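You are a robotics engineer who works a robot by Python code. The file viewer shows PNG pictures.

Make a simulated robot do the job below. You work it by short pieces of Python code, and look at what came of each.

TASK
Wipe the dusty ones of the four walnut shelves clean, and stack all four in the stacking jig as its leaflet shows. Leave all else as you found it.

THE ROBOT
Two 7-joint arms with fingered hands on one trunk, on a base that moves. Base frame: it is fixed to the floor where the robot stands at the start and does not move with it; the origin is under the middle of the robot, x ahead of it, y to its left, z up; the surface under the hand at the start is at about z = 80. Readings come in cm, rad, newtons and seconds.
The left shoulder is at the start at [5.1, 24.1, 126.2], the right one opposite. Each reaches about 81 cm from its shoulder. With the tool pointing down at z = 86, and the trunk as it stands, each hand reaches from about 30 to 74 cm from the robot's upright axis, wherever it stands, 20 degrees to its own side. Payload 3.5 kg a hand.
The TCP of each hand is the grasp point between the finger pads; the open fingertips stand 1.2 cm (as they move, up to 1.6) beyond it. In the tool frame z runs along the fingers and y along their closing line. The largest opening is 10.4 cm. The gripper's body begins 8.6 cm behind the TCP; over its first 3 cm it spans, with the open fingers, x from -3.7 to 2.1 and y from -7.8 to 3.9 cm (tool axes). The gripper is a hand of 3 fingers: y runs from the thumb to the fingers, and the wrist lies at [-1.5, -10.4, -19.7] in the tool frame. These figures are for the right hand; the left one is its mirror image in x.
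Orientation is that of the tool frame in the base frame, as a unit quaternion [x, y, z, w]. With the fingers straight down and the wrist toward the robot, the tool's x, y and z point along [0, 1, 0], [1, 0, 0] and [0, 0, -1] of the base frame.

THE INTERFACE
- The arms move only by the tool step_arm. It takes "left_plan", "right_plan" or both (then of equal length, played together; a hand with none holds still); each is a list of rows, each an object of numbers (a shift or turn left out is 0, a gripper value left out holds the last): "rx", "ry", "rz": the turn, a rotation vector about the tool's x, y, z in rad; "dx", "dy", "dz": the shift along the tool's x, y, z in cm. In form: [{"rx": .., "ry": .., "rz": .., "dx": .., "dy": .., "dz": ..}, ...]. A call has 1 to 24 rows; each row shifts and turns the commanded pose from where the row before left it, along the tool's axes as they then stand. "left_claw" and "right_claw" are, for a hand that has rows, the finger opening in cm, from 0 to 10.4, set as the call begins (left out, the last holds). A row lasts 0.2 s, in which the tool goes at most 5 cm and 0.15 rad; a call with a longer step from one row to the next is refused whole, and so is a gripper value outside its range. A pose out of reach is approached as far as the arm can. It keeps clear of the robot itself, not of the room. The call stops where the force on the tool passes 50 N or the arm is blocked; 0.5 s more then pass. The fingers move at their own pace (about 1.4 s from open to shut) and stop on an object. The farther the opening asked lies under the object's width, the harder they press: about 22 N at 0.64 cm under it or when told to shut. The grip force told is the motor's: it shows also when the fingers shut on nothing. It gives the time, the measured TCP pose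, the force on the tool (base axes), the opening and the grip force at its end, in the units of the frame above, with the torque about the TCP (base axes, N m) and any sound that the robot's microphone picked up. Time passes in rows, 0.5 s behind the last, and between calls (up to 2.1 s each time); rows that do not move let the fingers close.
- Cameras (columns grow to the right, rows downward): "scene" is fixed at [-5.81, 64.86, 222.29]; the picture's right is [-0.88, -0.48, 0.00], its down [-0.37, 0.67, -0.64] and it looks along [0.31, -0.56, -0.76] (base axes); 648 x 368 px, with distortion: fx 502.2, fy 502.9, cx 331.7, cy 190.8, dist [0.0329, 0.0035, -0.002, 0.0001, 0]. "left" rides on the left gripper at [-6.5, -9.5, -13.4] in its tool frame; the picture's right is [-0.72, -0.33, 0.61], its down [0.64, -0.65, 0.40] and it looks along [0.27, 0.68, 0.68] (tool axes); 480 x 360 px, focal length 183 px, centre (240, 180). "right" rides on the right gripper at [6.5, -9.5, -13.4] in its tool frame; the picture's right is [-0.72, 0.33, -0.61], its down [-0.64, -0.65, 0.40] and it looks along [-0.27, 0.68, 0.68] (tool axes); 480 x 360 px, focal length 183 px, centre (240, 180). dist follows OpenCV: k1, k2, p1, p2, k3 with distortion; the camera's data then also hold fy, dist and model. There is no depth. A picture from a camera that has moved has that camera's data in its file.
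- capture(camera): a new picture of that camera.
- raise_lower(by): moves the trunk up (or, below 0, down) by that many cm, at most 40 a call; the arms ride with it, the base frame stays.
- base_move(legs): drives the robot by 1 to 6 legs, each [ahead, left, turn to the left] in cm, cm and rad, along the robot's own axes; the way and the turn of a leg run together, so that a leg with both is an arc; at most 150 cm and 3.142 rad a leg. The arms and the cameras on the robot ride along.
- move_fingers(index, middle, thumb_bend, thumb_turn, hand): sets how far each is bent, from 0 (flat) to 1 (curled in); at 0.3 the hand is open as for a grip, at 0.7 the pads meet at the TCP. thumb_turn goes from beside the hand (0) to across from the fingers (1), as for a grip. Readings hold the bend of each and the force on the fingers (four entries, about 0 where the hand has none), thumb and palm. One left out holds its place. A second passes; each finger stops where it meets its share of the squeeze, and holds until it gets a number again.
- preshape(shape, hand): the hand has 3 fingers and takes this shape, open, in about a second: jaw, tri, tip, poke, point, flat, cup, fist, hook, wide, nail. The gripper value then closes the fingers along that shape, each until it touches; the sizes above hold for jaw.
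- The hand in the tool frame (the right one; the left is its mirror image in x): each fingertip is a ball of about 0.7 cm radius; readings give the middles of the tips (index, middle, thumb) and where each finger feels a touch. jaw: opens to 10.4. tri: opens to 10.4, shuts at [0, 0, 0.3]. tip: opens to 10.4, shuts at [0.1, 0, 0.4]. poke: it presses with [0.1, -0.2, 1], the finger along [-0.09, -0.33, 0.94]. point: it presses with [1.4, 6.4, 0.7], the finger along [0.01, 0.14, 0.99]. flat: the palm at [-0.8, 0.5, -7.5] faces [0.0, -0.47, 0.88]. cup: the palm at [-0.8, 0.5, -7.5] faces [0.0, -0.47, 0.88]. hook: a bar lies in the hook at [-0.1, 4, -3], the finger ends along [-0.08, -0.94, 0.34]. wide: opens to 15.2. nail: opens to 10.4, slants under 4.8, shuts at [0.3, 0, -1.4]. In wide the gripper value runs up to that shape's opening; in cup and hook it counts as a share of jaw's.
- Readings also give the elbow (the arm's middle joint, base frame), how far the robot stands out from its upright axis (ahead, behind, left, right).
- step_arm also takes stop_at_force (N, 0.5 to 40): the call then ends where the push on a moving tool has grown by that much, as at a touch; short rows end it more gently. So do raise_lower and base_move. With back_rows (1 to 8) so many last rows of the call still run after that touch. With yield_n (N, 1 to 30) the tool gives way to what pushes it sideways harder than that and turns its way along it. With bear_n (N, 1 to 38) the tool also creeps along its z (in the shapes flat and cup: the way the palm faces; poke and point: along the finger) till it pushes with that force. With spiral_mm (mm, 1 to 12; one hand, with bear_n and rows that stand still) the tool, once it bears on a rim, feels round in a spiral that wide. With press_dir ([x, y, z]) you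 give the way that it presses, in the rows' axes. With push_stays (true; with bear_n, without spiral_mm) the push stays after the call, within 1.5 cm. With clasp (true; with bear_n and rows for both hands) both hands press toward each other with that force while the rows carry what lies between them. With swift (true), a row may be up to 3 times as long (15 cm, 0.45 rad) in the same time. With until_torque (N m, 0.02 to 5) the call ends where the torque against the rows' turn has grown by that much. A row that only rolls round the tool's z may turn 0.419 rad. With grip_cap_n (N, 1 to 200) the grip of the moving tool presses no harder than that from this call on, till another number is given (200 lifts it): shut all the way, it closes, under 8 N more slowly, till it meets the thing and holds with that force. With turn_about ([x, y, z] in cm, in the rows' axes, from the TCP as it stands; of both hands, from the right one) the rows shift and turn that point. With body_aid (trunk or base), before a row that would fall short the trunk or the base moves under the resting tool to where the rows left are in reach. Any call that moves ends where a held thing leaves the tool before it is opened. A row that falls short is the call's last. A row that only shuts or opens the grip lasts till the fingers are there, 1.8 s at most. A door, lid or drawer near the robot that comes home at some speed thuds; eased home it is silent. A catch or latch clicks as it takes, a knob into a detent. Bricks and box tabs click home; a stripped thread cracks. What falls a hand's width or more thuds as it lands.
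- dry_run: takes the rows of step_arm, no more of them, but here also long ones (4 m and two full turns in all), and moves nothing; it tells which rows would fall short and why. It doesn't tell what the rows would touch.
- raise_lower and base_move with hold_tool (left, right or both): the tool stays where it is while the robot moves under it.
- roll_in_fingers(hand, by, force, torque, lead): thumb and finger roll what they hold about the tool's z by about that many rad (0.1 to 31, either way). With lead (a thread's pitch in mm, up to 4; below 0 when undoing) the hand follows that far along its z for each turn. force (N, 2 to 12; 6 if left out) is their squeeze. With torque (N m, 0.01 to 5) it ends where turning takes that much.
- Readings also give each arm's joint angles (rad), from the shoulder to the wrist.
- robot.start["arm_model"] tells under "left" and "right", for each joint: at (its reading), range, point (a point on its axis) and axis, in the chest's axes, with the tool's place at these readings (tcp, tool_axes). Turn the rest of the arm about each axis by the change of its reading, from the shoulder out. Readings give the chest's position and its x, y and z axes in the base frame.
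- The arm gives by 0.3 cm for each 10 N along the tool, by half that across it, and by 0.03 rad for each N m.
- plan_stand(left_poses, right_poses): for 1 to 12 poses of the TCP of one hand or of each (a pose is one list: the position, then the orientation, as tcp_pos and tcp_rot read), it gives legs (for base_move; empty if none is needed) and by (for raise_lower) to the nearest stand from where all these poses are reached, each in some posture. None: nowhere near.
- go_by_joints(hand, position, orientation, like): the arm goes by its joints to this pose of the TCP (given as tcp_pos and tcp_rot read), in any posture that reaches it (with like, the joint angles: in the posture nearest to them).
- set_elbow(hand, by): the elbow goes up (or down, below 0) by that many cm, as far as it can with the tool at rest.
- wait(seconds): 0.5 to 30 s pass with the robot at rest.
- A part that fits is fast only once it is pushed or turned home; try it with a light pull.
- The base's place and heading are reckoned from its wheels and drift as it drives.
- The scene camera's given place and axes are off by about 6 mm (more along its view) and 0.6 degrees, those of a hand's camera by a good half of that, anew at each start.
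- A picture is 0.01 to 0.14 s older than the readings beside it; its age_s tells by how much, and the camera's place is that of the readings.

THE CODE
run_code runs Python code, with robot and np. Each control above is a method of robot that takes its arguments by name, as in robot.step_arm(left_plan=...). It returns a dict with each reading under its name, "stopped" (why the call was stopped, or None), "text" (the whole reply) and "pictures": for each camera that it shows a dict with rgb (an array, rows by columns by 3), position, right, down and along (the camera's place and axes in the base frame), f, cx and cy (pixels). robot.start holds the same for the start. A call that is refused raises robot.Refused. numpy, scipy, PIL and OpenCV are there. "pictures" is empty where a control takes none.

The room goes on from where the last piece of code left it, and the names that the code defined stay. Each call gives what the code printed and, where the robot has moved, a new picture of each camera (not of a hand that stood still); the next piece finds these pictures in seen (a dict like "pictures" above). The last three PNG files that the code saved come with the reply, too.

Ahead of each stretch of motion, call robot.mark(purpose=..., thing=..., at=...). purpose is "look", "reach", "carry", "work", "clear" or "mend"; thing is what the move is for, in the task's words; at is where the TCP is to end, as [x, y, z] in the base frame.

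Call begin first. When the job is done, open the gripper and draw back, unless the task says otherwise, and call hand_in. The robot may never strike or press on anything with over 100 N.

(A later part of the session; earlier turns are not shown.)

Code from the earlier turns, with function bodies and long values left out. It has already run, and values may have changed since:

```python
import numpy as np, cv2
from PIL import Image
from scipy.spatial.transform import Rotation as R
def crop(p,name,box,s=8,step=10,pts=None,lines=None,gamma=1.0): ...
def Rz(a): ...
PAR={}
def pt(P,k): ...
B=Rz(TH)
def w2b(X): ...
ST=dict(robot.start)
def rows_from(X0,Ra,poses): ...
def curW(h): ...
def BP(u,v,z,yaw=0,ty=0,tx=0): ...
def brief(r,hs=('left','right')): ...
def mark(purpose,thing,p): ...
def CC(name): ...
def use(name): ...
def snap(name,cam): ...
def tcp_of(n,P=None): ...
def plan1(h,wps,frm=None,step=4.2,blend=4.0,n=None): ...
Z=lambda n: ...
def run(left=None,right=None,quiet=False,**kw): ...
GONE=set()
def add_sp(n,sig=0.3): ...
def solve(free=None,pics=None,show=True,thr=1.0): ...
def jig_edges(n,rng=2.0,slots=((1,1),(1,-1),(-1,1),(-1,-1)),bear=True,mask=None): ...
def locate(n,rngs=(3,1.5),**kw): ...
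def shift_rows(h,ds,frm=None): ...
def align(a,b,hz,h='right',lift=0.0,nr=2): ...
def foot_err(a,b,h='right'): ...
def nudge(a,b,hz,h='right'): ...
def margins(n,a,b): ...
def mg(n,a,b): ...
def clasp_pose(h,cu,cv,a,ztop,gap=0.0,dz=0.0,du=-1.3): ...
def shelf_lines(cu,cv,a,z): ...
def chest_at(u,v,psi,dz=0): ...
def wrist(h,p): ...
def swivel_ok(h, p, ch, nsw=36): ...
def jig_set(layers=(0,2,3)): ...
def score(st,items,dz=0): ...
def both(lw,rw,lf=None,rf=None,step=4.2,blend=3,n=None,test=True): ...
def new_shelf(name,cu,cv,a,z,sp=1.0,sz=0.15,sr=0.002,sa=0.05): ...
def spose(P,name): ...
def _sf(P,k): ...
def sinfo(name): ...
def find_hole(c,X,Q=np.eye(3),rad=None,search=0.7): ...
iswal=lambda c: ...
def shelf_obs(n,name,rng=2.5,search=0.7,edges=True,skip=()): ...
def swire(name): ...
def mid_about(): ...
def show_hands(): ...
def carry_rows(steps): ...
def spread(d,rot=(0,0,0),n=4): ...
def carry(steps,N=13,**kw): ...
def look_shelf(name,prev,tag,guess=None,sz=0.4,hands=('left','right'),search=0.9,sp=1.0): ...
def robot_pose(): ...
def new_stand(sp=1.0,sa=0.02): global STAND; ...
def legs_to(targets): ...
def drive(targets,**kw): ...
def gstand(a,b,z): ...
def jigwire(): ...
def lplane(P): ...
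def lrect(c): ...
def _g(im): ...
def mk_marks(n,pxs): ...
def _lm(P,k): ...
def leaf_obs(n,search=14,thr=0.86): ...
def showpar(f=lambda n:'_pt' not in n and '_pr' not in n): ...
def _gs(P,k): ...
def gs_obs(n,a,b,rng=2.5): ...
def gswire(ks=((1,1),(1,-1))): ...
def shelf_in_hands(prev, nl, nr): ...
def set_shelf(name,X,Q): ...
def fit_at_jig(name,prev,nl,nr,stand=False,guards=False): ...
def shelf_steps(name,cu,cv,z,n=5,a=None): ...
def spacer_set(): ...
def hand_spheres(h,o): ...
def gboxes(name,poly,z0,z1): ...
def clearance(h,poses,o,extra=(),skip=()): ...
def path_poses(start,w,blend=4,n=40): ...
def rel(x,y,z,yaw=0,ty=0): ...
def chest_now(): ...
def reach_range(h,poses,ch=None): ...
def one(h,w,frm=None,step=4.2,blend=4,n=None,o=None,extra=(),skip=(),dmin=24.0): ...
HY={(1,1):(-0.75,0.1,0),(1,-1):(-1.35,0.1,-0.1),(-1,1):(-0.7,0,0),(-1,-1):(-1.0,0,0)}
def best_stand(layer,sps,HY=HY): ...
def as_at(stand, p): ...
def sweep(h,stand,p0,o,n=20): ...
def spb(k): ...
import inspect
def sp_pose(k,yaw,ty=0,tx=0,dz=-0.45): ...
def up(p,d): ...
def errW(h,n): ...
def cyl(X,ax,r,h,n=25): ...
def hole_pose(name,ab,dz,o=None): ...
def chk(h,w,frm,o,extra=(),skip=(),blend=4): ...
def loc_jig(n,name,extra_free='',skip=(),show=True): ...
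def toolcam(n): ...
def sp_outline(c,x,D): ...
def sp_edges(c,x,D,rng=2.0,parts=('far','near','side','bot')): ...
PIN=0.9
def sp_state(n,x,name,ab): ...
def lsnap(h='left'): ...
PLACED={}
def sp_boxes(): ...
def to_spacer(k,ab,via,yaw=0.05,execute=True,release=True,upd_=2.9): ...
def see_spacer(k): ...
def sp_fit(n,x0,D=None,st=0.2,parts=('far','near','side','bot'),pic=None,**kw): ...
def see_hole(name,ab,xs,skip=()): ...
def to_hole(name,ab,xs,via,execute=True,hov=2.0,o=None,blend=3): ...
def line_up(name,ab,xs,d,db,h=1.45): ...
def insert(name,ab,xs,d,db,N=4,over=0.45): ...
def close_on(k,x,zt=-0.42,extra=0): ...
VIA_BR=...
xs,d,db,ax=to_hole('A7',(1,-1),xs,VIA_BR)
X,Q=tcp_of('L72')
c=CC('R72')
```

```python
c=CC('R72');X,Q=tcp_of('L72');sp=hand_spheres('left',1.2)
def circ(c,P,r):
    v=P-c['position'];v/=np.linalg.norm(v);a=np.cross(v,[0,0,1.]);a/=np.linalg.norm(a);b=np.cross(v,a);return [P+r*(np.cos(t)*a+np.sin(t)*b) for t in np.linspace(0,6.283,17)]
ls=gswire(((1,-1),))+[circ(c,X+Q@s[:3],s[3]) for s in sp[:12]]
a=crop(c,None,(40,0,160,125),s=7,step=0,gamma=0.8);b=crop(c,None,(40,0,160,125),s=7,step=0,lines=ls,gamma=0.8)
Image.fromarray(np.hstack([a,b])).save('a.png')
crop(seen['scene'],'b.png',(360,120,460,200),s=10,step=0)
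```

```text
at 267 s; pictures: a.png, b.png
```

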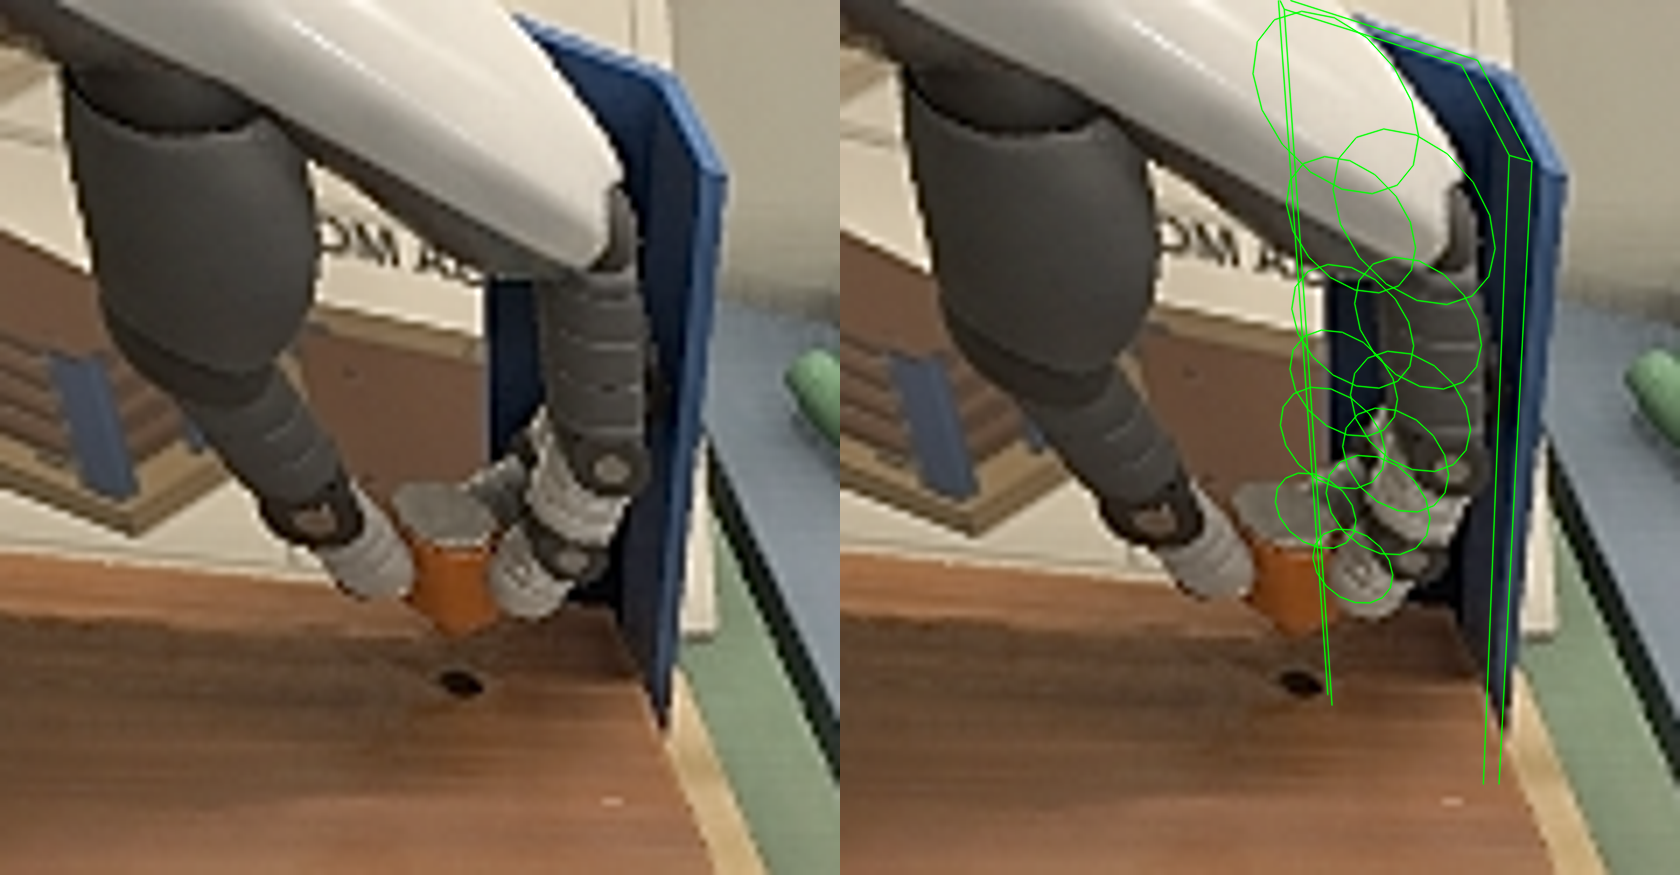

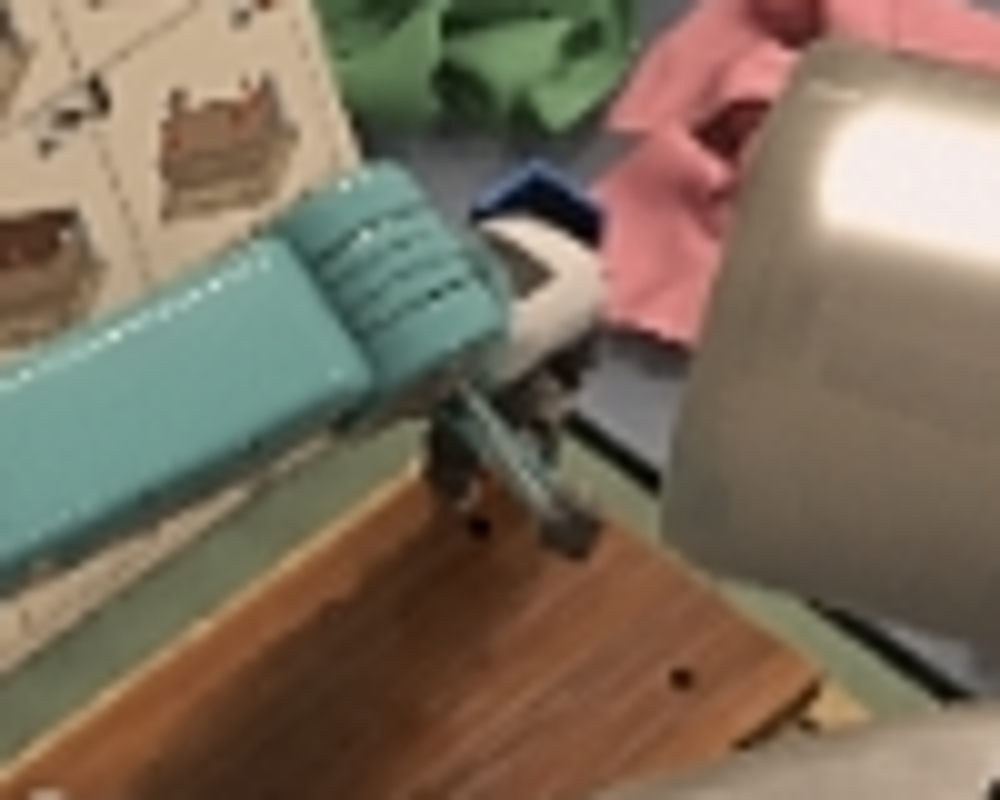

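```python
_hs0=hand_spheres
def hand_spheres(h,o):
    sp=_hs0(h,o)
    if h=='left' and ST.get('left_shape')=='tri': sp=np.vstack([sp,[1.3,4.15+0.25*max(o-1.2,0),-3.8,0.95],[-0.9,3.2+0.25*max(o-1.2,0),-2.8,0.95]])
    return sp
def aim(n,xs,name,ab,h,dyaw=0,axis=None):
    X,Q=tcp_of(n);a=np.array([xs[3],xs[4],1.]);a/=np.linalg.norm(a);Q2=Rz(dyaw)@Q
    if axis is not None:
        w=B@np.array([axis[0],axis[1],-1.]);w/=np.linalg.norm(w);cr=np.cross(Q2@a,w);Q2=R.from_rotvec(cr).as_matrix()@Q2
    H=pt(PAR,('sf',name,'h')+ab);return (X,Q),(H+[0,0,h-PIN]-Q2@(np.array(xs[:3])+(2.2+PIN)*a),Q2)
def rel_rows(p0,p1,k):
    rv=R.from_matrix(p0[1].T@p1[1]).as_rotvec()
    return rows_from(*p0,[(p0[0]+(p1[0]-p0[0])*t,p0[1]@R.from_rotvec(rv*t).as_matrix()) for t in np.linspace(0,1,k+1)[1:]])
print('now',clearance('left',[tcp_of('L72')],1.2,(),('shelf',)))
for dy in(0.08,0.15,0.22):
  for axs in[(0.03,-0.05),(0.05,-0.06),(0.04,-0.08)]:
    p0,p1=aim('L72',xs,'A7',(1,-1),1.6,dy,axs);print(dy,axs,w2b(p1[0]).round(2),clearance('left',[p1,up(p1,-1.6)],1.2,(),('shelf',)))
```

```text
now (np.float64(-0.0), 'guard1-11', 0, 25)
0.08 (0.03, -0.05) [ 43.95 -41.79  89.46] (np.float64(0.47), 'guard1-11', 0, 25)
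0.08 (0.05, -0.06) [ 43.9  -41.76  89.45] (np.float64(0.54), 'guard1-11', 0, 25)
0.08 (0.04, -0.08) [ 43.92 -41.71  89.45] (np.float64(0.68), 'guard1-11', 0, 25)
0.15 (0.03, -0.05) [ 43.94 -41.81  89.47] (np.float64(0.45), 'guard1-10', 1, 25)
0.15 (0.05, -0.06) [ 43.88 -41.78  89.45] (np.float64(0.59), 'guard1-10', 1, 25)
0.15 (0.04, -0.08) [ 43.91 -41.73  89.45] (np.float64(0.52), 'guard1-10', 0, 25)
0.22 (0.03, -0.05) [ 43.92 -41.83  89.47] (np.float64(0.24), 'guard1-10', 0, 25)
0.22 (0.05, -0.06) [ 43.87 -41.8   89.45] (np.float64(0.39), 'guard1-10', 1, 25)
0.22 (0.04, -0.08) [ 43.9  -41.75  89.45] (np.float64(0.32), 'guard1-10', 1, 25)
at 267 s; pictures: none, as the robot has not moved
```

```python
p0,p1=aim('L72',xs,'A7',(1,-1),1.65,0.12,(0.04,-0.065))
run(left=rel_rows(p0,p1,3))
xs,d,db,ax=see_hole('A7',(1,-1),xs)
nr=lsnap('right');loc_jig(nr,'A7',skip=((1,-1),))
c=CC(nr);crop(c,'b.png',(60,0,160,125),s=7,step=0,lines=gswire(((1,-1),)),gamma=0.8)
```

```text
left uvz [ 43.78 -41.87  89.44] yaw -1.237 F [-0.   0.6 -0.7] T [0.0, 0.01, -0.02] open 1.25 gf 6.1 elbow [ 41.  -1. 111.] q [ 1.12  0.18 -1.38  1.29  0.55 -0.84  0.66]
  > left joints allow a turn about the tool's z of: [1.047, -1.396]
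rms 0.137 8
L73 6 [(-1, -1, 0.44, 0.01), (1, -1, 0.4, 0.03)] [0, 0] tcp [ 43.88 -41.85  89.42]
L73 top [ 0.2    0.356 -0.397] tilt [ 0.003 -0.037] {'far': 17, 'near': 8, 'side': 13, 'bot': 6} rms 0.19
[[-0.9, 1.08, 0.44], [0.89, 1.42, 0.33], [-0.02, -1.35, 0.29]] [3.3, 3.0, 0.1, 0.1, 5.2, 0.0]
  seen hole offset [-0.037 -0.018  0.   ]
  hole-tip (uvz) [-0.069  0.193 -0.682] hole-bottom [ 0.003  0.118 -1.576] axis [ 0.08  -0.084 -0.993]
rms 0.197 3
R74 1 [(-1, -1, 0.41, 0.01)] [0, 23] tcp [ 16.02 -47.33  97.68]
at 268 s; pictures: scene, left, a.png, b.png
```

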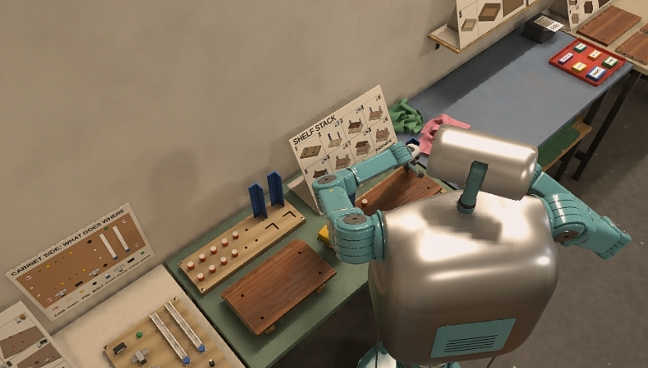

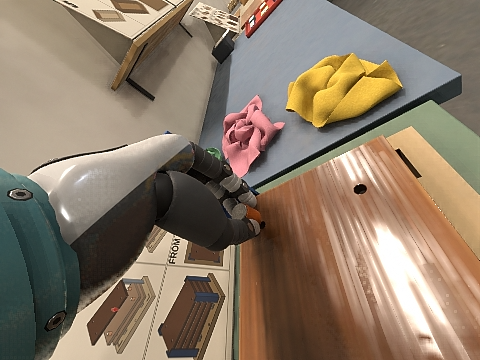

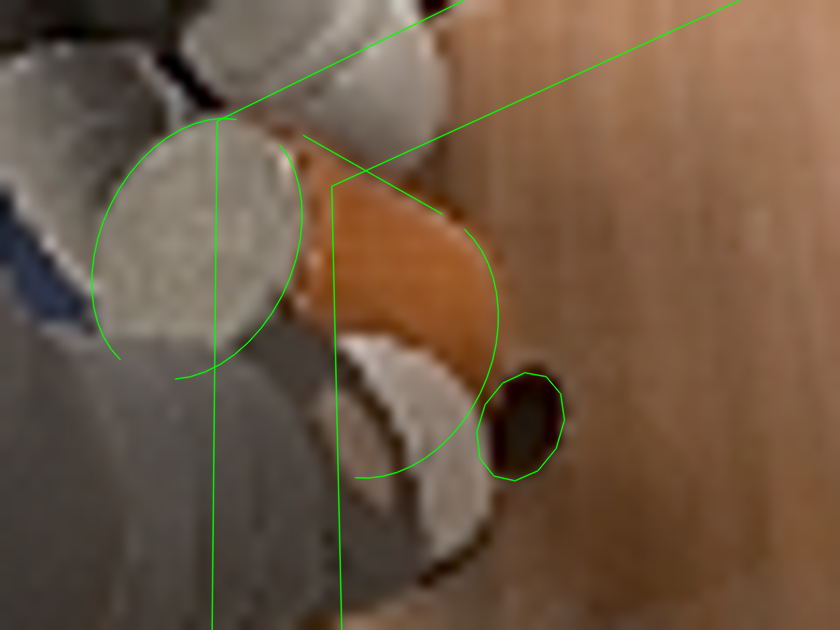

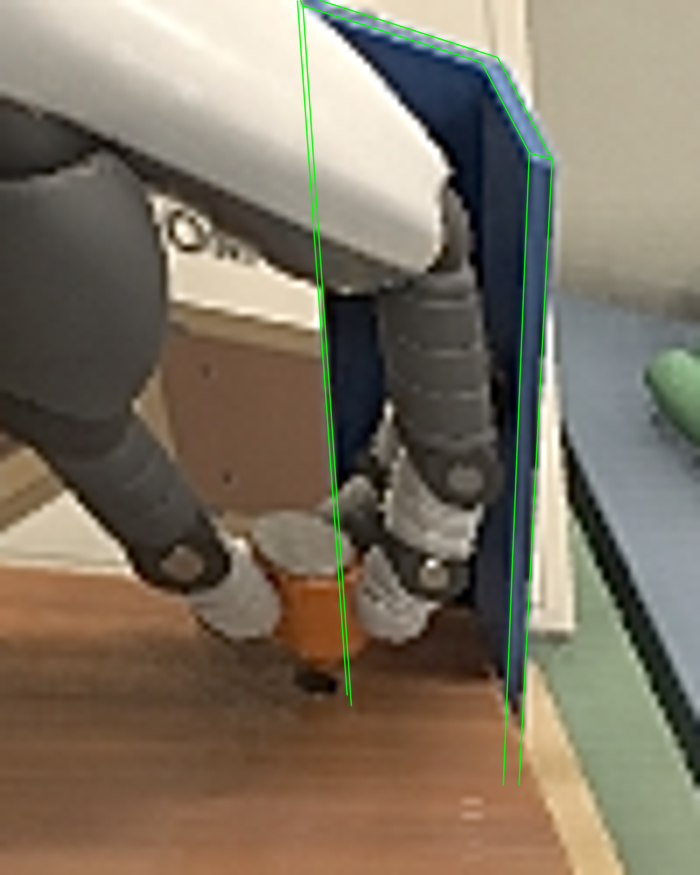

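```python
def sp_wire(n,x):
    X,Q=tcp_of(n);a=np.array([x[3],x[4],1.]);a=Q@a/np.linalg.norm(a);t=X+Q@np.array(x[:3])
    return [cyl(t,a,0.9,0)[0]]+cyl(t+0.2*a,a,1.0,2.0)+[[t+2.2*a,t+(2.2+PIN)*a],cyl(t+(2.2+PIN)*a,a,0.25,0)[0]]
c=CC(nr);box=(92,68,122,104)
a=crop(c,None,box,s=24,step=0,gamma=0.7);b=crop(c,None,box,s=24,step=0,lines=sp_wire('L73',xs)+swire('A7')[2:],gamma=0.7)
Image.fromarray(np.hstack([a,b])).save('a.png')
c=CC('R72');box=(92,64,122,104);loc_jig('R72','A7')
c=CC('R72');x72,_=sp_fit('L72',xs)
a=crop(c,None,box,s=24,step=0,gamma=0.7);b=crop(c,None,box,s=24,step=0,lines=sp_wire('L72',x72)+swire('A7')[2:],gamma=0.7)
Image.fromarray(np.hstack([a,b])).save('b.png')
```

```text
rms 0.689 4
   R72 ('lm', 19) [1.2 0. ]
   R72 (('gs', 1, -1, 5, 0.1), ('gs', 1, -1, 5, 1)) [1.3 0.4]
R72 1 [(-1, -1, 0.41, 0.01), (1, -1, 0.41, 0.02)] [0, 8] tcp [ 16.05 -47.22  97.68]
L72 top [ 0.234  0.326 -0.397] tilt [-0.026 -0.072] {'far': 13, 'near': 8, 'side': 13, 'bot': 10} rms 0.11
at 268 s; pictures: a.png, b.png
```

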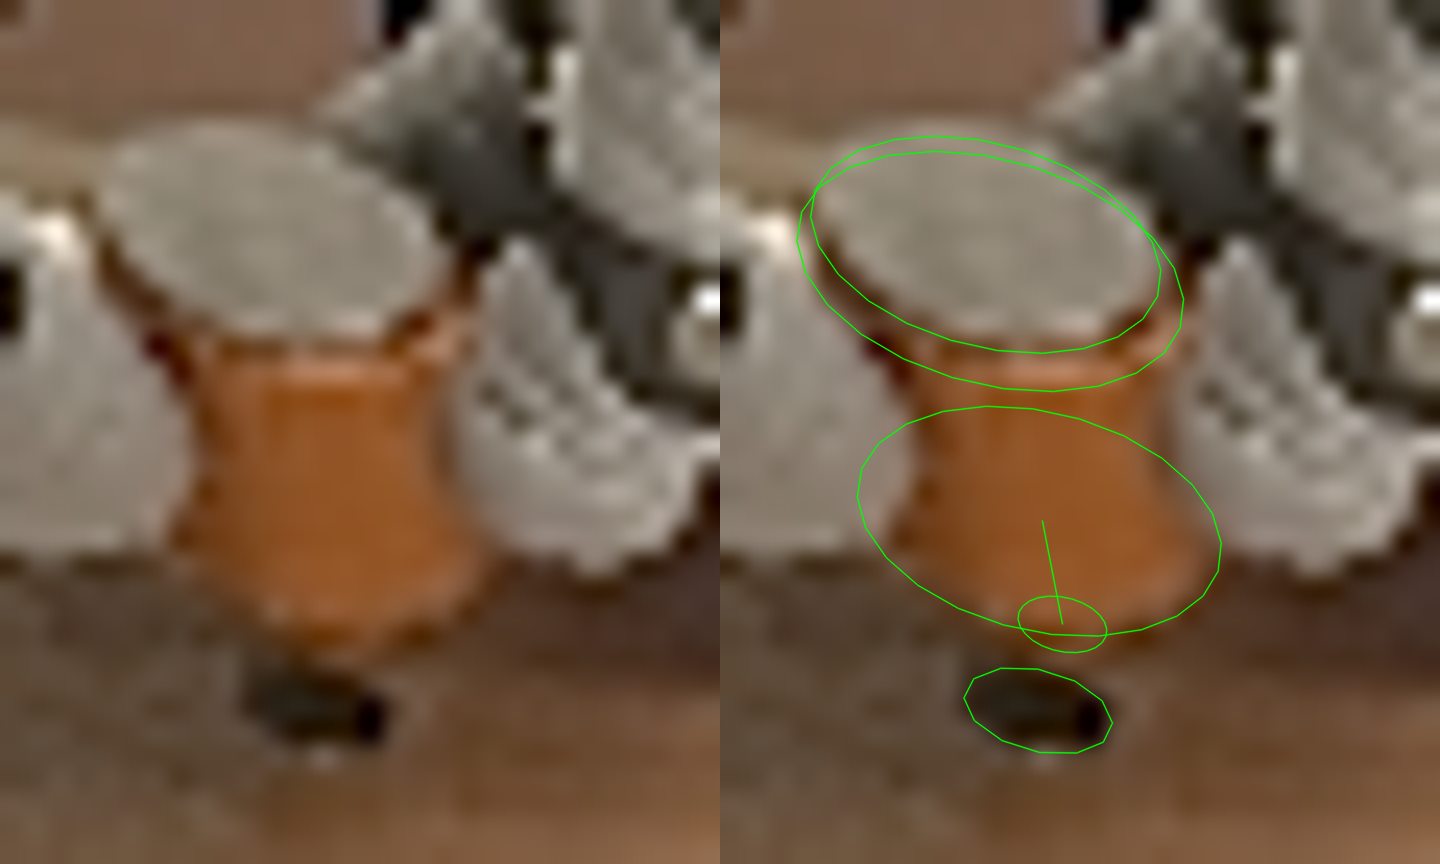

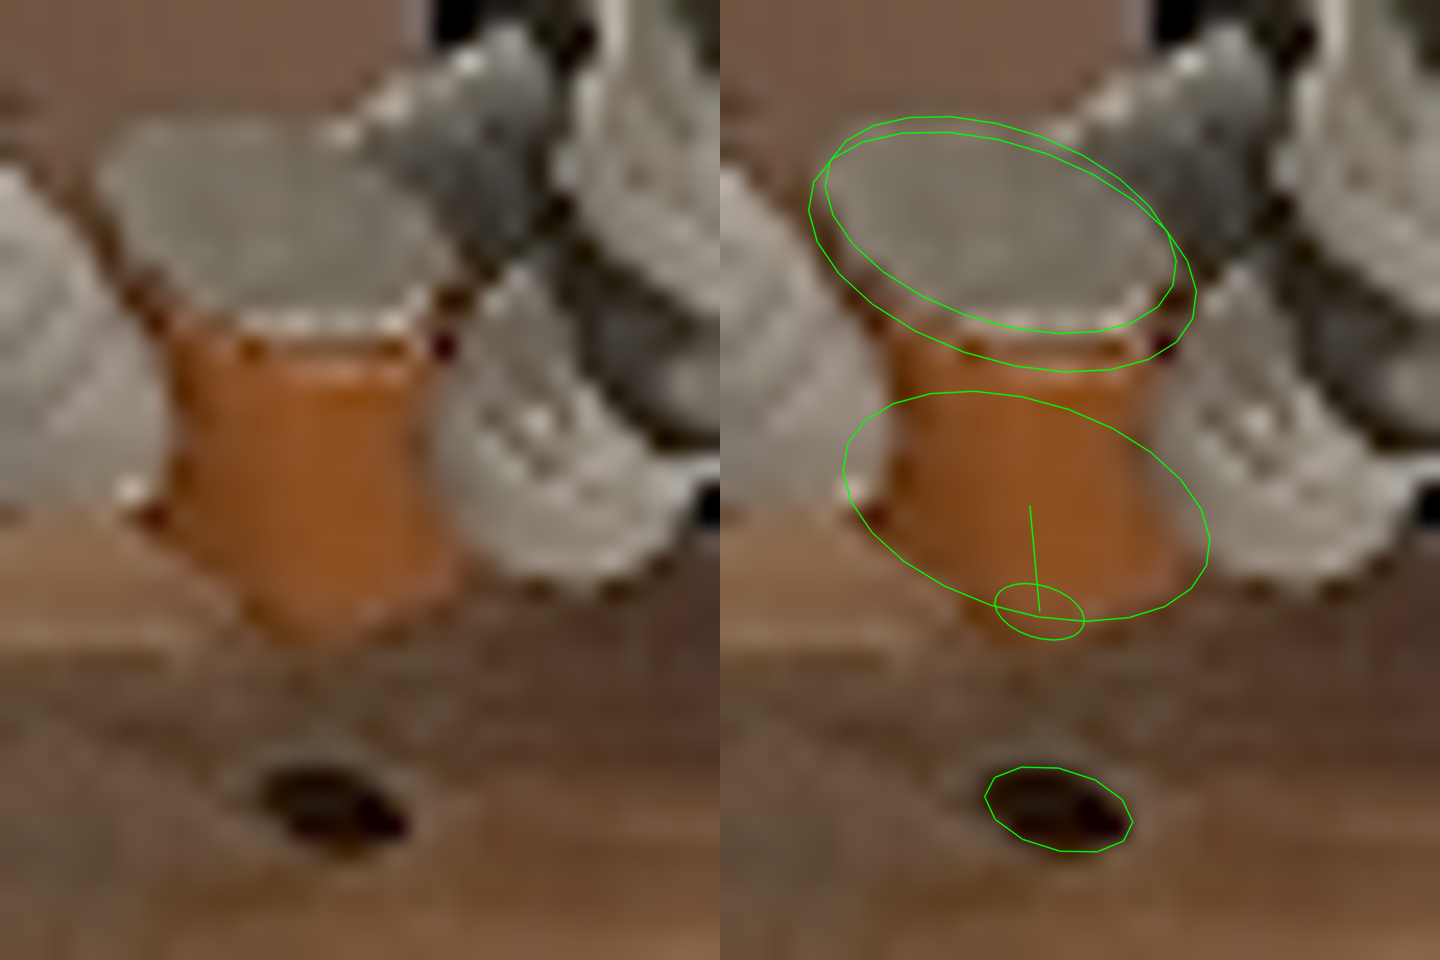

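```python
xs,d,db,ax=insert('A7',(1,-1),xs,np.array([-0.09,0.14,0]),db,over=0.5)
nr=lsnap('right');loc_jig(nr,'A7',skip=((1,-1),))
c=CC(nr);crop(c,'b.png',(80,65,135,115),s=16,step=0,lines=cyl(pt(PAR,('sf','A7','h',1,-1)),np.array([0,0,1.]),1.0,2.0),gamma=0.8)
```

```text
STOPPED: stopped in row 9 (left hand): the force on the tool changed by as much as was asked; the commanded pose now lies on the row's line, as far along as the tool got
left uvz [ 43.73 -41.78  88.05] yaw -1.237 F [-0.1 -2.   1.9] T [0.02, -0.01, -0.01] open 1.17 gf 8.2 elbow [ 41.  -2. 111.] q [ 1.1   0.18 -1.4   1.25  0.54 -0.8   0.67]
  > left joints allow a turn about the tool's z of: [0.349, -1.396]
  > stopped in row 9 (left hand): the force on the tool changed by as much as was asked; the commanded pose now lies on the row's line, as far along as the tool got
rms 0.141 8
L75 6 [(-1, -1, 0.45, 0.01)] [0, 8] tcp [ 43.85 -41.75  87.93]
L75 top [ 0.252  0.367 -0.397] tilt [ 0.003 -0.04 ] {'far': 14, 'near': 9, 'side': 13, 'bot': 9} rms 0.1
[[-0.9, 1.08, 0.44], [0.89, 1.42, 0.33], [-0.02, -1.35, 0.29]] [5.0, 5.2, 0.1, 0.0, 6.6, 0.0]
  hole-tip (uvz) [-0.072  0.09   0.807] hole-bottom [-0.005  0.014 -0.087] axis [ 0.075 -0.085 -0.994]
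rms 0.222 4
R76 1 [(-1, -1, 0.41, 0.02)] [0, 28] tcp [ 16.01 -47.33  97.64]
at 271 s; pictures: scene, left, a.png, b.png
```

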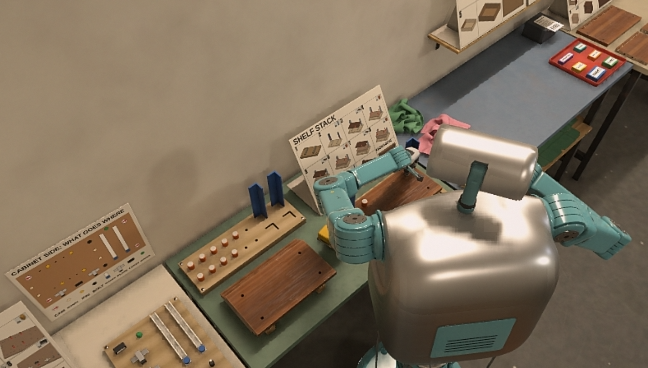

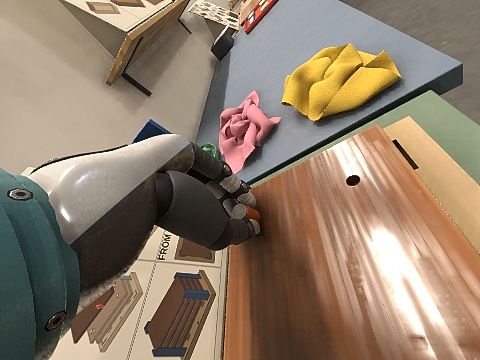

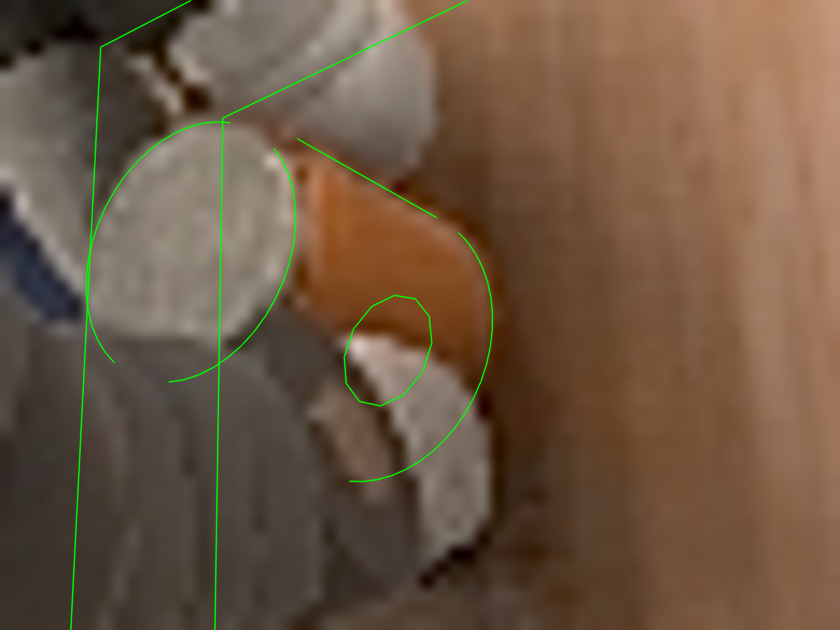

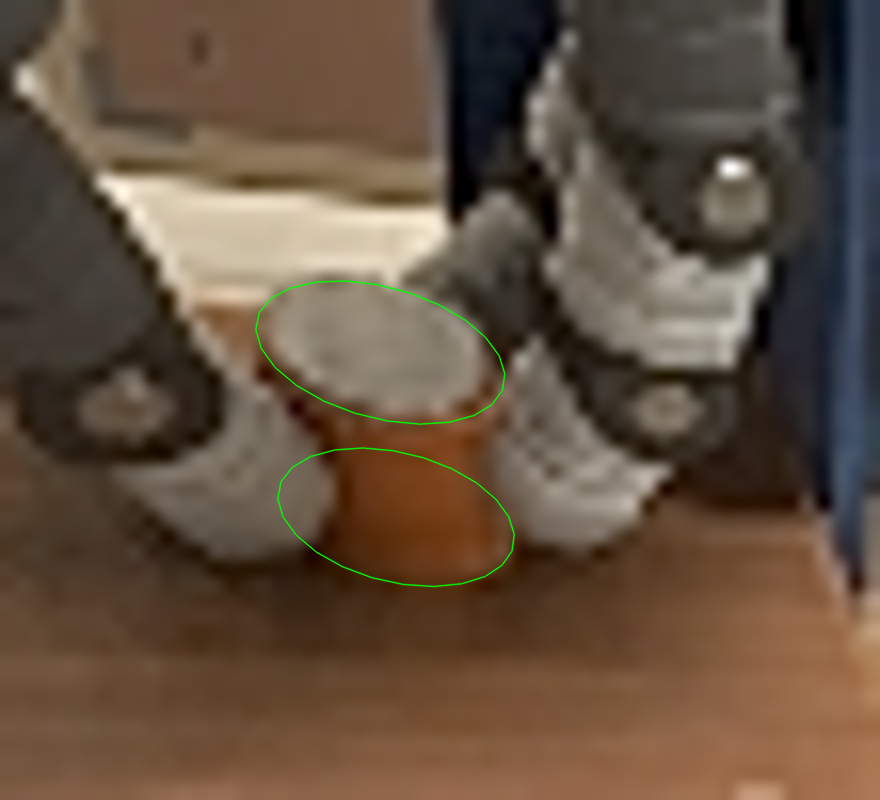

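```python
PLACED[(0,1,-1)]=w2b(pt(PAR,('sf','A7','h',1,-1)))
def to_spacer(k,ab,via,yaw=0.05,execute=True,release=True,upd_=2.9,side=(0,0),op=3.0,dz=-0.25):
    sp_boxes();o=HY[ab];P=sp_pose(k,yaw,o[1],o[2],dz);p0=curW('left')
    pre=shift_rows('left',[(0,0,0),(side[0],side[1],0.08),(0,0,0.5),(0,0,1.0),(0,0,upd_-1.58)]) if release else [];p1=(p0[0]+B@np.array([*side,upd_]),p0[1]) if release else p0
    w=via+[up(P,4.2),up(P,2.2)]
    chk('left',w,p1,op,blend=3)
    print('down',clearance('left',[up(P,z) for z in(2,1.5,1,0.5,0)],op,skip=(f'spc{k[0]}{k[1]}',)))
    rows=pre+plan1('left',w,p1,4.2,3)+shift_rows('left',[(0,0,-1.0),(0,0,-0.8),(0,0,-0.4)],frm=P)
    t=robot.dry_run(left_plan=rows[:24])['text'].split('\n')[0];print(len(rows),'rows',t)
    if not execute: return
    assert t.startswith('every')
    mark('reach','spacer',P);r=run(left=rows,left_claw=op)
    return see_spacer(k)
VIA=[BP(40,-36,91.3,-1.2,0.1,-0.1),BP(38,-22,91.3,-0.9,0.05,-0.05),BP(41,-10,91.0,-0.5),BP(56,12,91,0.0)]
to_spacer((1,4),(-1,-1),VIA,side=(-0.1,0.25),execute=False)
```

```text
reach (np.float64(25.6), np.float64(49.0)) clear (np.float64(-0.05), 'guard110', 14, 25)
Traceback (most recent call last):
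  File "code130", line 15, in <module>
    to_spacer((1,4),(-1,-1),VIA,side=(-0.1,0.25),execute=False)
    ~~~~~~~~~^^^^^^^^^^^^^^^^^^^^^^^^^^^^^^^^^^^^^^^^^^^^^^^^^^
  File "code130", line 6, in to_spacer
    chk('left',w,p1,op,blend=3)
    ~~~^^^^^^^^^^^^^^^^^^^^^^^^
  File "code101", line 12, in chk
    if rr[0]<24 or rr[1]>57.9 or cl[0]<0.15: raise RuntimeError('path')
                                             ^^^^^^^^^^^^^^^^^^^^^^^^^^
RuntimeError: path
at 271 s; pictures: none, as the robot has not moved
```

```python
p0=curW('left');p1=up(p0,2.9);P=sp_pose((1,4),0.05,0,0,-0.25);sp_boxes();res=[]
for u1,v1 in[(41,-8),(40,-9),(39,-10),(42,-6),(40,-6)]:
  for y1 in(-0.5,-0.8):
    for u2,v2 in[(37,-20),(38,-22),(36.5,-18)]:
      for y2 in(-0.9,-1.1):
        for z1 in(90.3,91):
          w=[BP(40,-36,91.3,-1.2,0.1,-0.1),BP(u2,v2,91.0,y2),BP(u1,v1,z1,y1),BP(56,12,91,0.0),up(P,4.2)]
          ps=path_poses(p1,w,3);rr=reach_range('left',ps);cl=clearance('left',ps[3:],3.0)
          res.append((cl[0],cl[1],round(rr[0],1),u1,v1,y1,z1,u2,v2,y2))
res=[r for r in res if r[2]>=24.5];res.sort(key=lambda r:-r[0])
for r_ in res[:12]: print(r_)
```

```text
(np.float64(1.66), 'spcP(0, -1, 1)', np.float64(25.1), 39, -10, -0.8, 90.3, 36.5, -18, -1.1)
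(np.float64(1.66), 'spcP(0, -1, 1)', np.float64(24.7), 39, -10, -0.8, 91, 36.5, -18, -1.1)
(np.float64(1.65), 'spcP(0, -1, 1)', np.float64(25.0), 39, -10, -0.5, 90.3, 36.5, -18, -1.1)
(np.float64(1.65), 'spcP(0, -1, 1)', np.float64(24.6), 39, -10, -0.5, 91, 36.5, -18, -1.1)
(np.float64(1.62), 'spcP(0, -1, 1)', np.float64(25.1), 39, -10, -0.8, 90.3, 36.5, -18, -0.9)
(np.float64(1.62), 'spcP(0, -1, 1)', np.float64(24.7), 39, -10, -0.8, 91, 36.5, -18, -0.9)
(np.float64(1.6), 'spcP(0, -1, 1)', np.float64(25.0), 39, -10, -0.5, 90.3, 36.5, -18, -0.9)
(np.float64(1.6), 'spcP(0, -1, 1)', np.float64(24.6), 39, -10, -0.5, 91, 36.5, -18, -0.9)
(np.float64(1.58), 'guard110', np.float64(25.1), 39, -10, -0.8, 90.3, 37, -20, -0.9)
(np.float64(1.58), 'guard110', np.float64(24.7), 39, -10, -0.8, 91, 37, -20, -0.9)
(np.float64(1.58), 'guard110', np.float64(25.1), 39, -10, -0.8, 90.3, 37, -20, -1.1)
(np.float64(1.58), 'guard110', np.float64(24.7), 39, -10, -0.8, 91, 37, -20, -1.1)
at 271 s; pictures: none, as the robot has not moved
```

```python
VIA=[BP(40,-36,91.3,-1.2,0.1,-0.1),BP(36.7,-19,91.0,-0.9),BP(39,-10,90.5,-0.6),BP(56,12,91,0.0)]
x=to_spacer((1,4),(-1,-1),VIA,side=(-0.1,0.25))
nr=lsnap('right');loc_jig(nr,'A7',skip=((1,-1),))
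c=CC(nr);crop(c,'b.png',(80,65,135,115),s=14,step=0,lines=cyl(pt(PAR,('sf','A7','h',1,-1)),np.array([0,0,1.]),1.0,2.0),gamma=0.8)
```

```text
reach (np.float64(24.8), np.float64(49.0)) clear (np.float64(1.15), 'spc14', 38, 6)
down (np.float64(0.67), 'board', 4, 0)
28 rows every row is in reach
left uvz [65.39 18.9  84.6 ] yaw 0.055 F [ 0.3 -0.1  0.5] T [0.01, -0.02, -0.04] open 3.0 gf 0.2 elbow [ 39.  34. 122.] q [ 0.6   1.49 -1.2   1.66  0.54 -0.66  1.53]
  > left joints allow a turn about the tool's z of: [0.349, -2.269]
L77 [(0, 1, np.float64(1.16)), (0, 2, np.float64(1.15)), (0, 3, np.float64(1.15)), (1, 0, np.float64(1.07)), (1, 1, np.float64(1.13)), (1, 2, np.float64(1.12)), (1, 4, np.float64(1.14))]
L77 top [-0.153  0.593  0.008] tilt [-0.004  0.003] {'far': 21, 'near': 17, 'side': 12, 'side2': 8, 'bot': 20} rms 0.11
model [-0.185  0.564  0.008]
rms 0.09 7
R78 4 [(-1, -1, 0.41, 0.01)] [0, 48] tcp [ 15.98 -47.35  97.7 ]
at 278 s; pictures: scene, left, a.png, b.png
```

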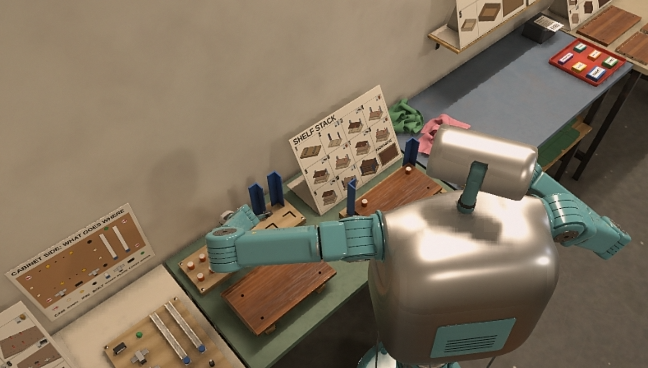

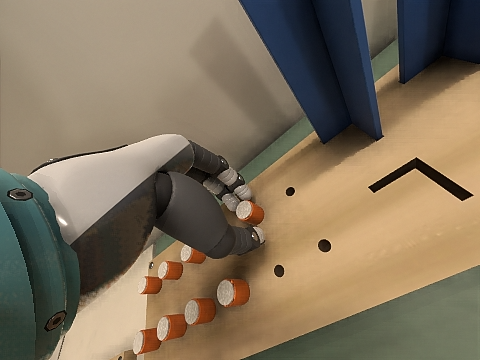

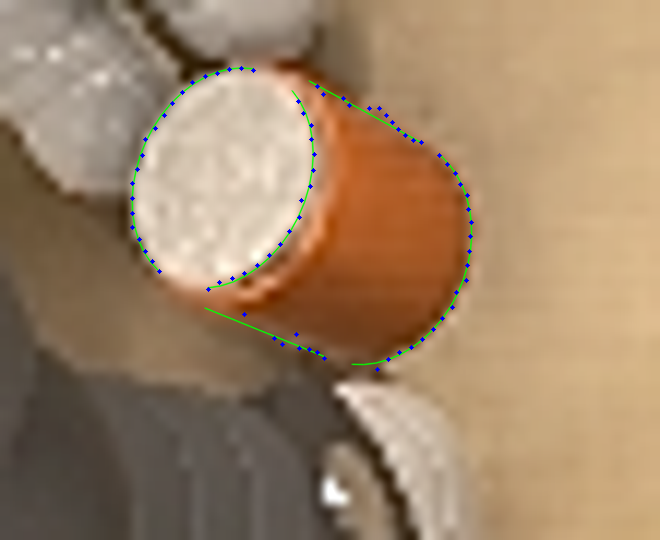

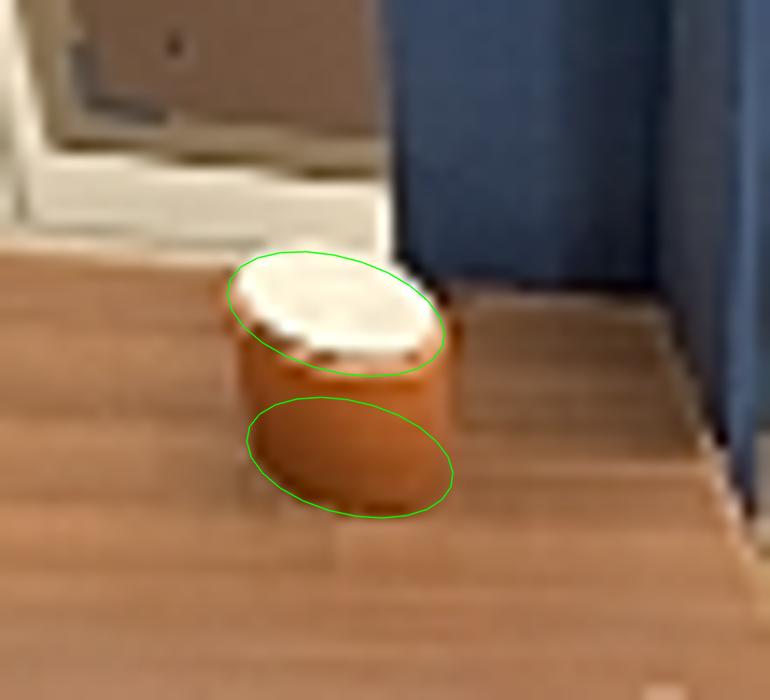

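```python
def close_on(k,x,zt=-0.45,extra=0):
    at=np.array(x[:2])+np.array(x[3:])*(0.35-x[2]);d=np.r_[at-[-0.01,0.13],x[2]-zt];print('shift',d.round(2))
    row=[dict(dx=float(d[0]),dy=float(d[1]),dz=float(d[2]-extra))]
    if np.linalg.norm(d)>0.45: run(left=row,quiet=True);row=Z(1)
    r=run(left=row+Z(4),left_claw=0,grip_cap_n=8)
    n=lsnap();GONE.add(k);add_sp(n);solve(n+'_p',[n],show=False)
    X,Q=tcp_of(n);t=Q.T@(pt(PAR,('sp',)+k)-X);a=Q.T@np.array([0,0,-1.]);print('model',t.round(3),'expected z',round(x[2]-d[2],3),ST['left_fingertips'],ST['left_finger forces'])
    z=(2*t[2]+x[2]-d[2])/3
    return sp_fit(n,[t[0],t[1],z,a[0]/a[2],a[1]/a[2]],pic='a.png')[0]
xs=close_on((1,4),x)
VIA_FR=[BP(63,17.5,89.8,0.05),BP(56,11.5,91.8,-0.05),BP(39,-10,90.8,-0.6),BP(37.5,-19,91.6,-0.9),BP(35.5,-36,91,-1.0)]
to_hole('A7',(-1,-1),xs,VIA_FR,execute=False)
```

```text
shift [-0.14  0.46  0.46]
left uvz [65.92 18.69 84.16] yaw 0.056 F [-0.4 -0.  -0.5] T [-0.02, -0.03, 0.04] open 1.18 gf 5.2 elbow [ 39.  33. 121.] q [ 0.6   1.46 -1.2   1.63  0.54 -0.66  1.52]
  > left joints allow a turn about the tool's z of: [0.349, -2.269]
L79 [(0, 1, np.float64(1.18)), (0, 2, np.float64(1.18)), (0, 3, np.float64(1.14)), (1, 0, np.float64(0.99)), (1, 1, np.float64(1.17)), (1, 2, np.float64(1.11))]
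model [ 0.04   0.112 -0.55 ] expected z -0.45 [[-0.9, 1.09, 0.43], [0.87, 1.09, 0.47], [-0.06, -1.57, 0.32]] [2.4, 4.3, 0.1, 0.1, 6.3, 0.0]
L79 top [ 0.179  0.116 -0.517] tilt [-0.042 -0.011] {'far': 19, 'near': 11, 'side': 10, 'bot': 12} rms 0.1
reach (np.float64(24.5), np.float64(48.6)) clear (np.float64(0.99), 'pile', 10, 28)
shelf (np.float64(0.63), 'shelf', 39, 28) end (np.float64(5.29), 'spcP(0, 1, -1)', 1, 7)
22 rows every row is in reach
at 280 s; pictures: scene, left, a.png
```

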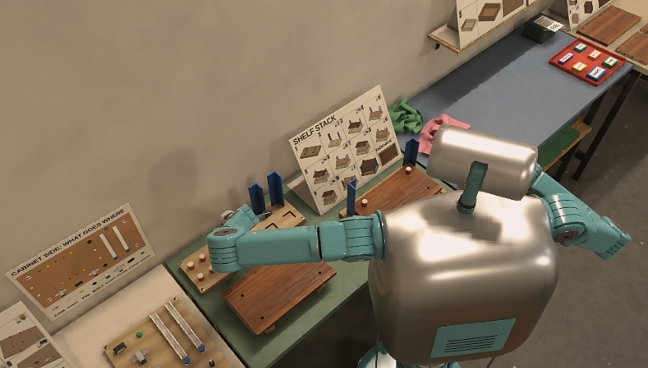

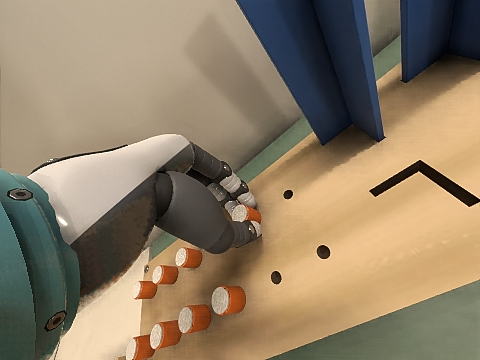

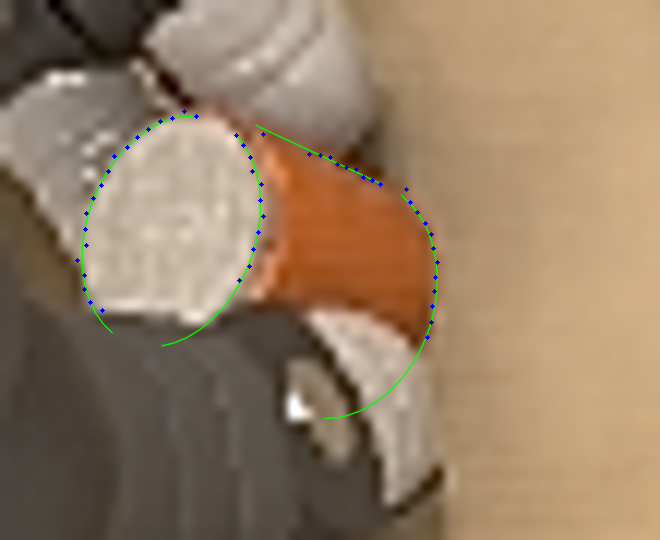

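```python
xs,d,db,ax=to_hole('A7',(-1,-1),xs,VIA_FR)
```

```text
reach (np.float64(24.5), np.float64(48.6)) clear (np.float64(0.99), 'pile', 10, 28)
shelf (np.float64(0.63), 'shelf', 39, 28) end (np.float64(5.29), 'spcP(0, 1, -1)', 1, 7)
22 rows every row is in reach
left uvz [ 34.42 -42.19  89.61] yaw -1.003 F [-0.5  0.5 -0.3] T [0.0, 0.0, -0.01] open 1.05 gf 5.6 elbow [ 37.  -6. 110.] q [ 1.06  0.   -1.37  1.36  0.42 -1.23  0.99]
  > left joints allow a turn about the tool's z of: [1.571, -1.047]
rms 0.308 4
L80 3 [(-1, -1, 0.34, 0.05)] [0, 0] tcp [ 34.68 -42.15  89.39]
L80 top [ 0.161  0.063 -0.517] tilt [-0.068  0.001] {'far': 6, 'near': 8, 'side': 14, 'bot': 12} rms 0.17
[[-0.9, 1.09, 0.43], [0.98, 1.11, 0.49], [-0.06, -1.57, 0.32]] [2.9, 4.5, 0.0, 0.1, 6.2, 0.0]
  seen hole offset [-0.056 -0.     0.   ]
  hole-tip (uvz) [ 0.04   0.148 -0.697] hole-bottom [-0.009  0.113 -1.595] axis [-0.055 -0.038 -0.998]
at 285 s; pictures: scene, left, a.png
```

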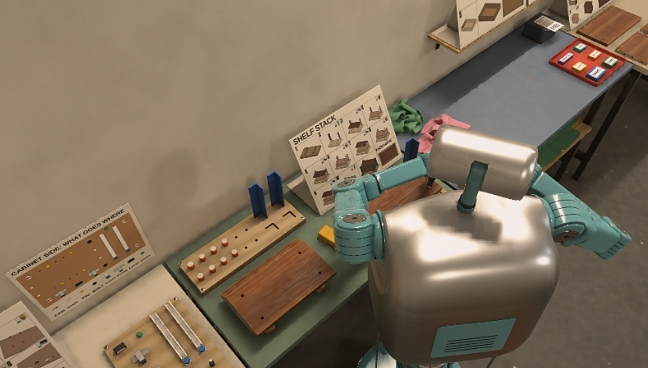

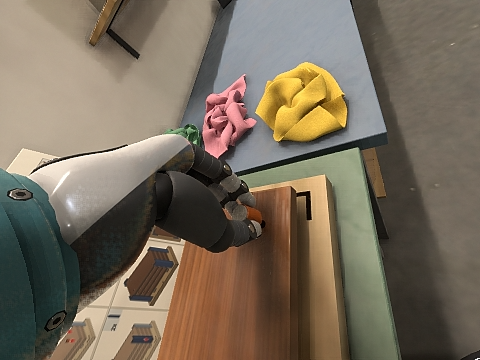

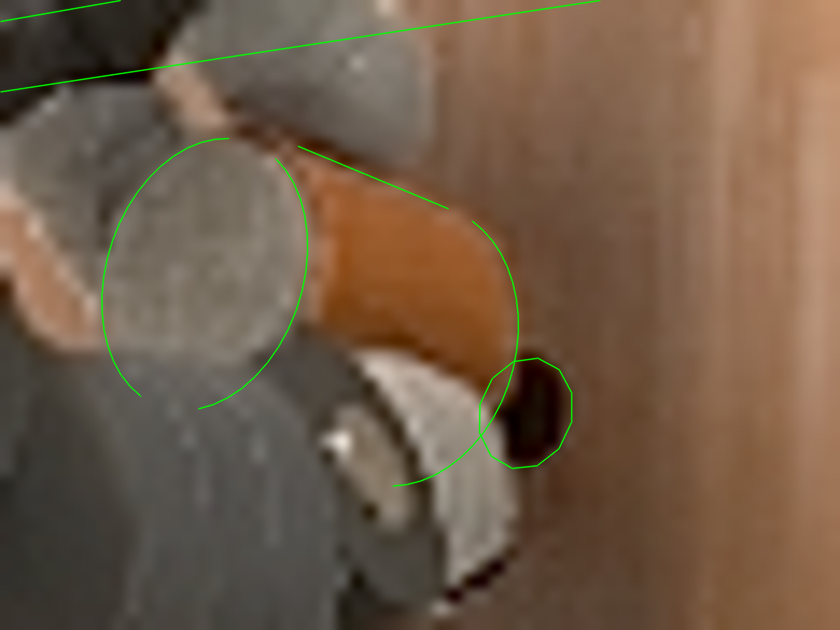

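```python
n='L80';loc_jig(n,'A7',skip=((-1,-1),))
print(jig_edges(n,2.0,slots=((-1,-1),),bear=False));solve(n+'_p',[n]);print(w2b(tcp_of(n)[0]))
xs,_=sp_fit(n,xs);d,db,ax=sp_state(n,xs,'A7',(-1,-1))
nr=lsnap('right');loc_jig(nr,'A7');jig_edges(nr,2.0,slots=((-1,-1),),bear=False);solve(nr+'_p',[nr])
c=CC(nr);box=(100,100,145,152)
a=crop(c,None,box,s=16,step=0,gamma=0.7);b=crop(c,None,box,s=16,step=0,lines=sp_wire(n,xs)+swire('A7')[2:],gamma=0.7)
Image.fromarray(np.hstack([a,b])).save('a.png')
crop(CC(n),'b.png',(215,165,345,260),s=9,step=0,lines=swire('A7')+jigwire(),gamma=0.7)
```

```text
rms 0.111 3
L80 3 [] [0, 0] tcp [ 34.39 -42.12  89.49]
{'sl': 7, 'jc': 15}
rms 0.101 7
[ 34.57817838 -42.15217161  89.42541056]
L80 top [ 0.159  0.06  -0.517] tilt [-0.067  0.002] {'far': 6, 'near': 8, 'side': 14, 'bot': 12} rms 0.16
  hole-tip (uvz) [ 0.144  0.15  -0.736] hole-bottom [ 0.096  0.115 -1.634] axis [-0.053 -0.039 -0.998]
rms 0.253 3
R81 0 [(-1, -1, 0.38, 0.09)] [0, 17] tcp [ 16.   -47.34  97.72]
rms 0.162 10
at 285 s; pictures: a.png, b.png
```

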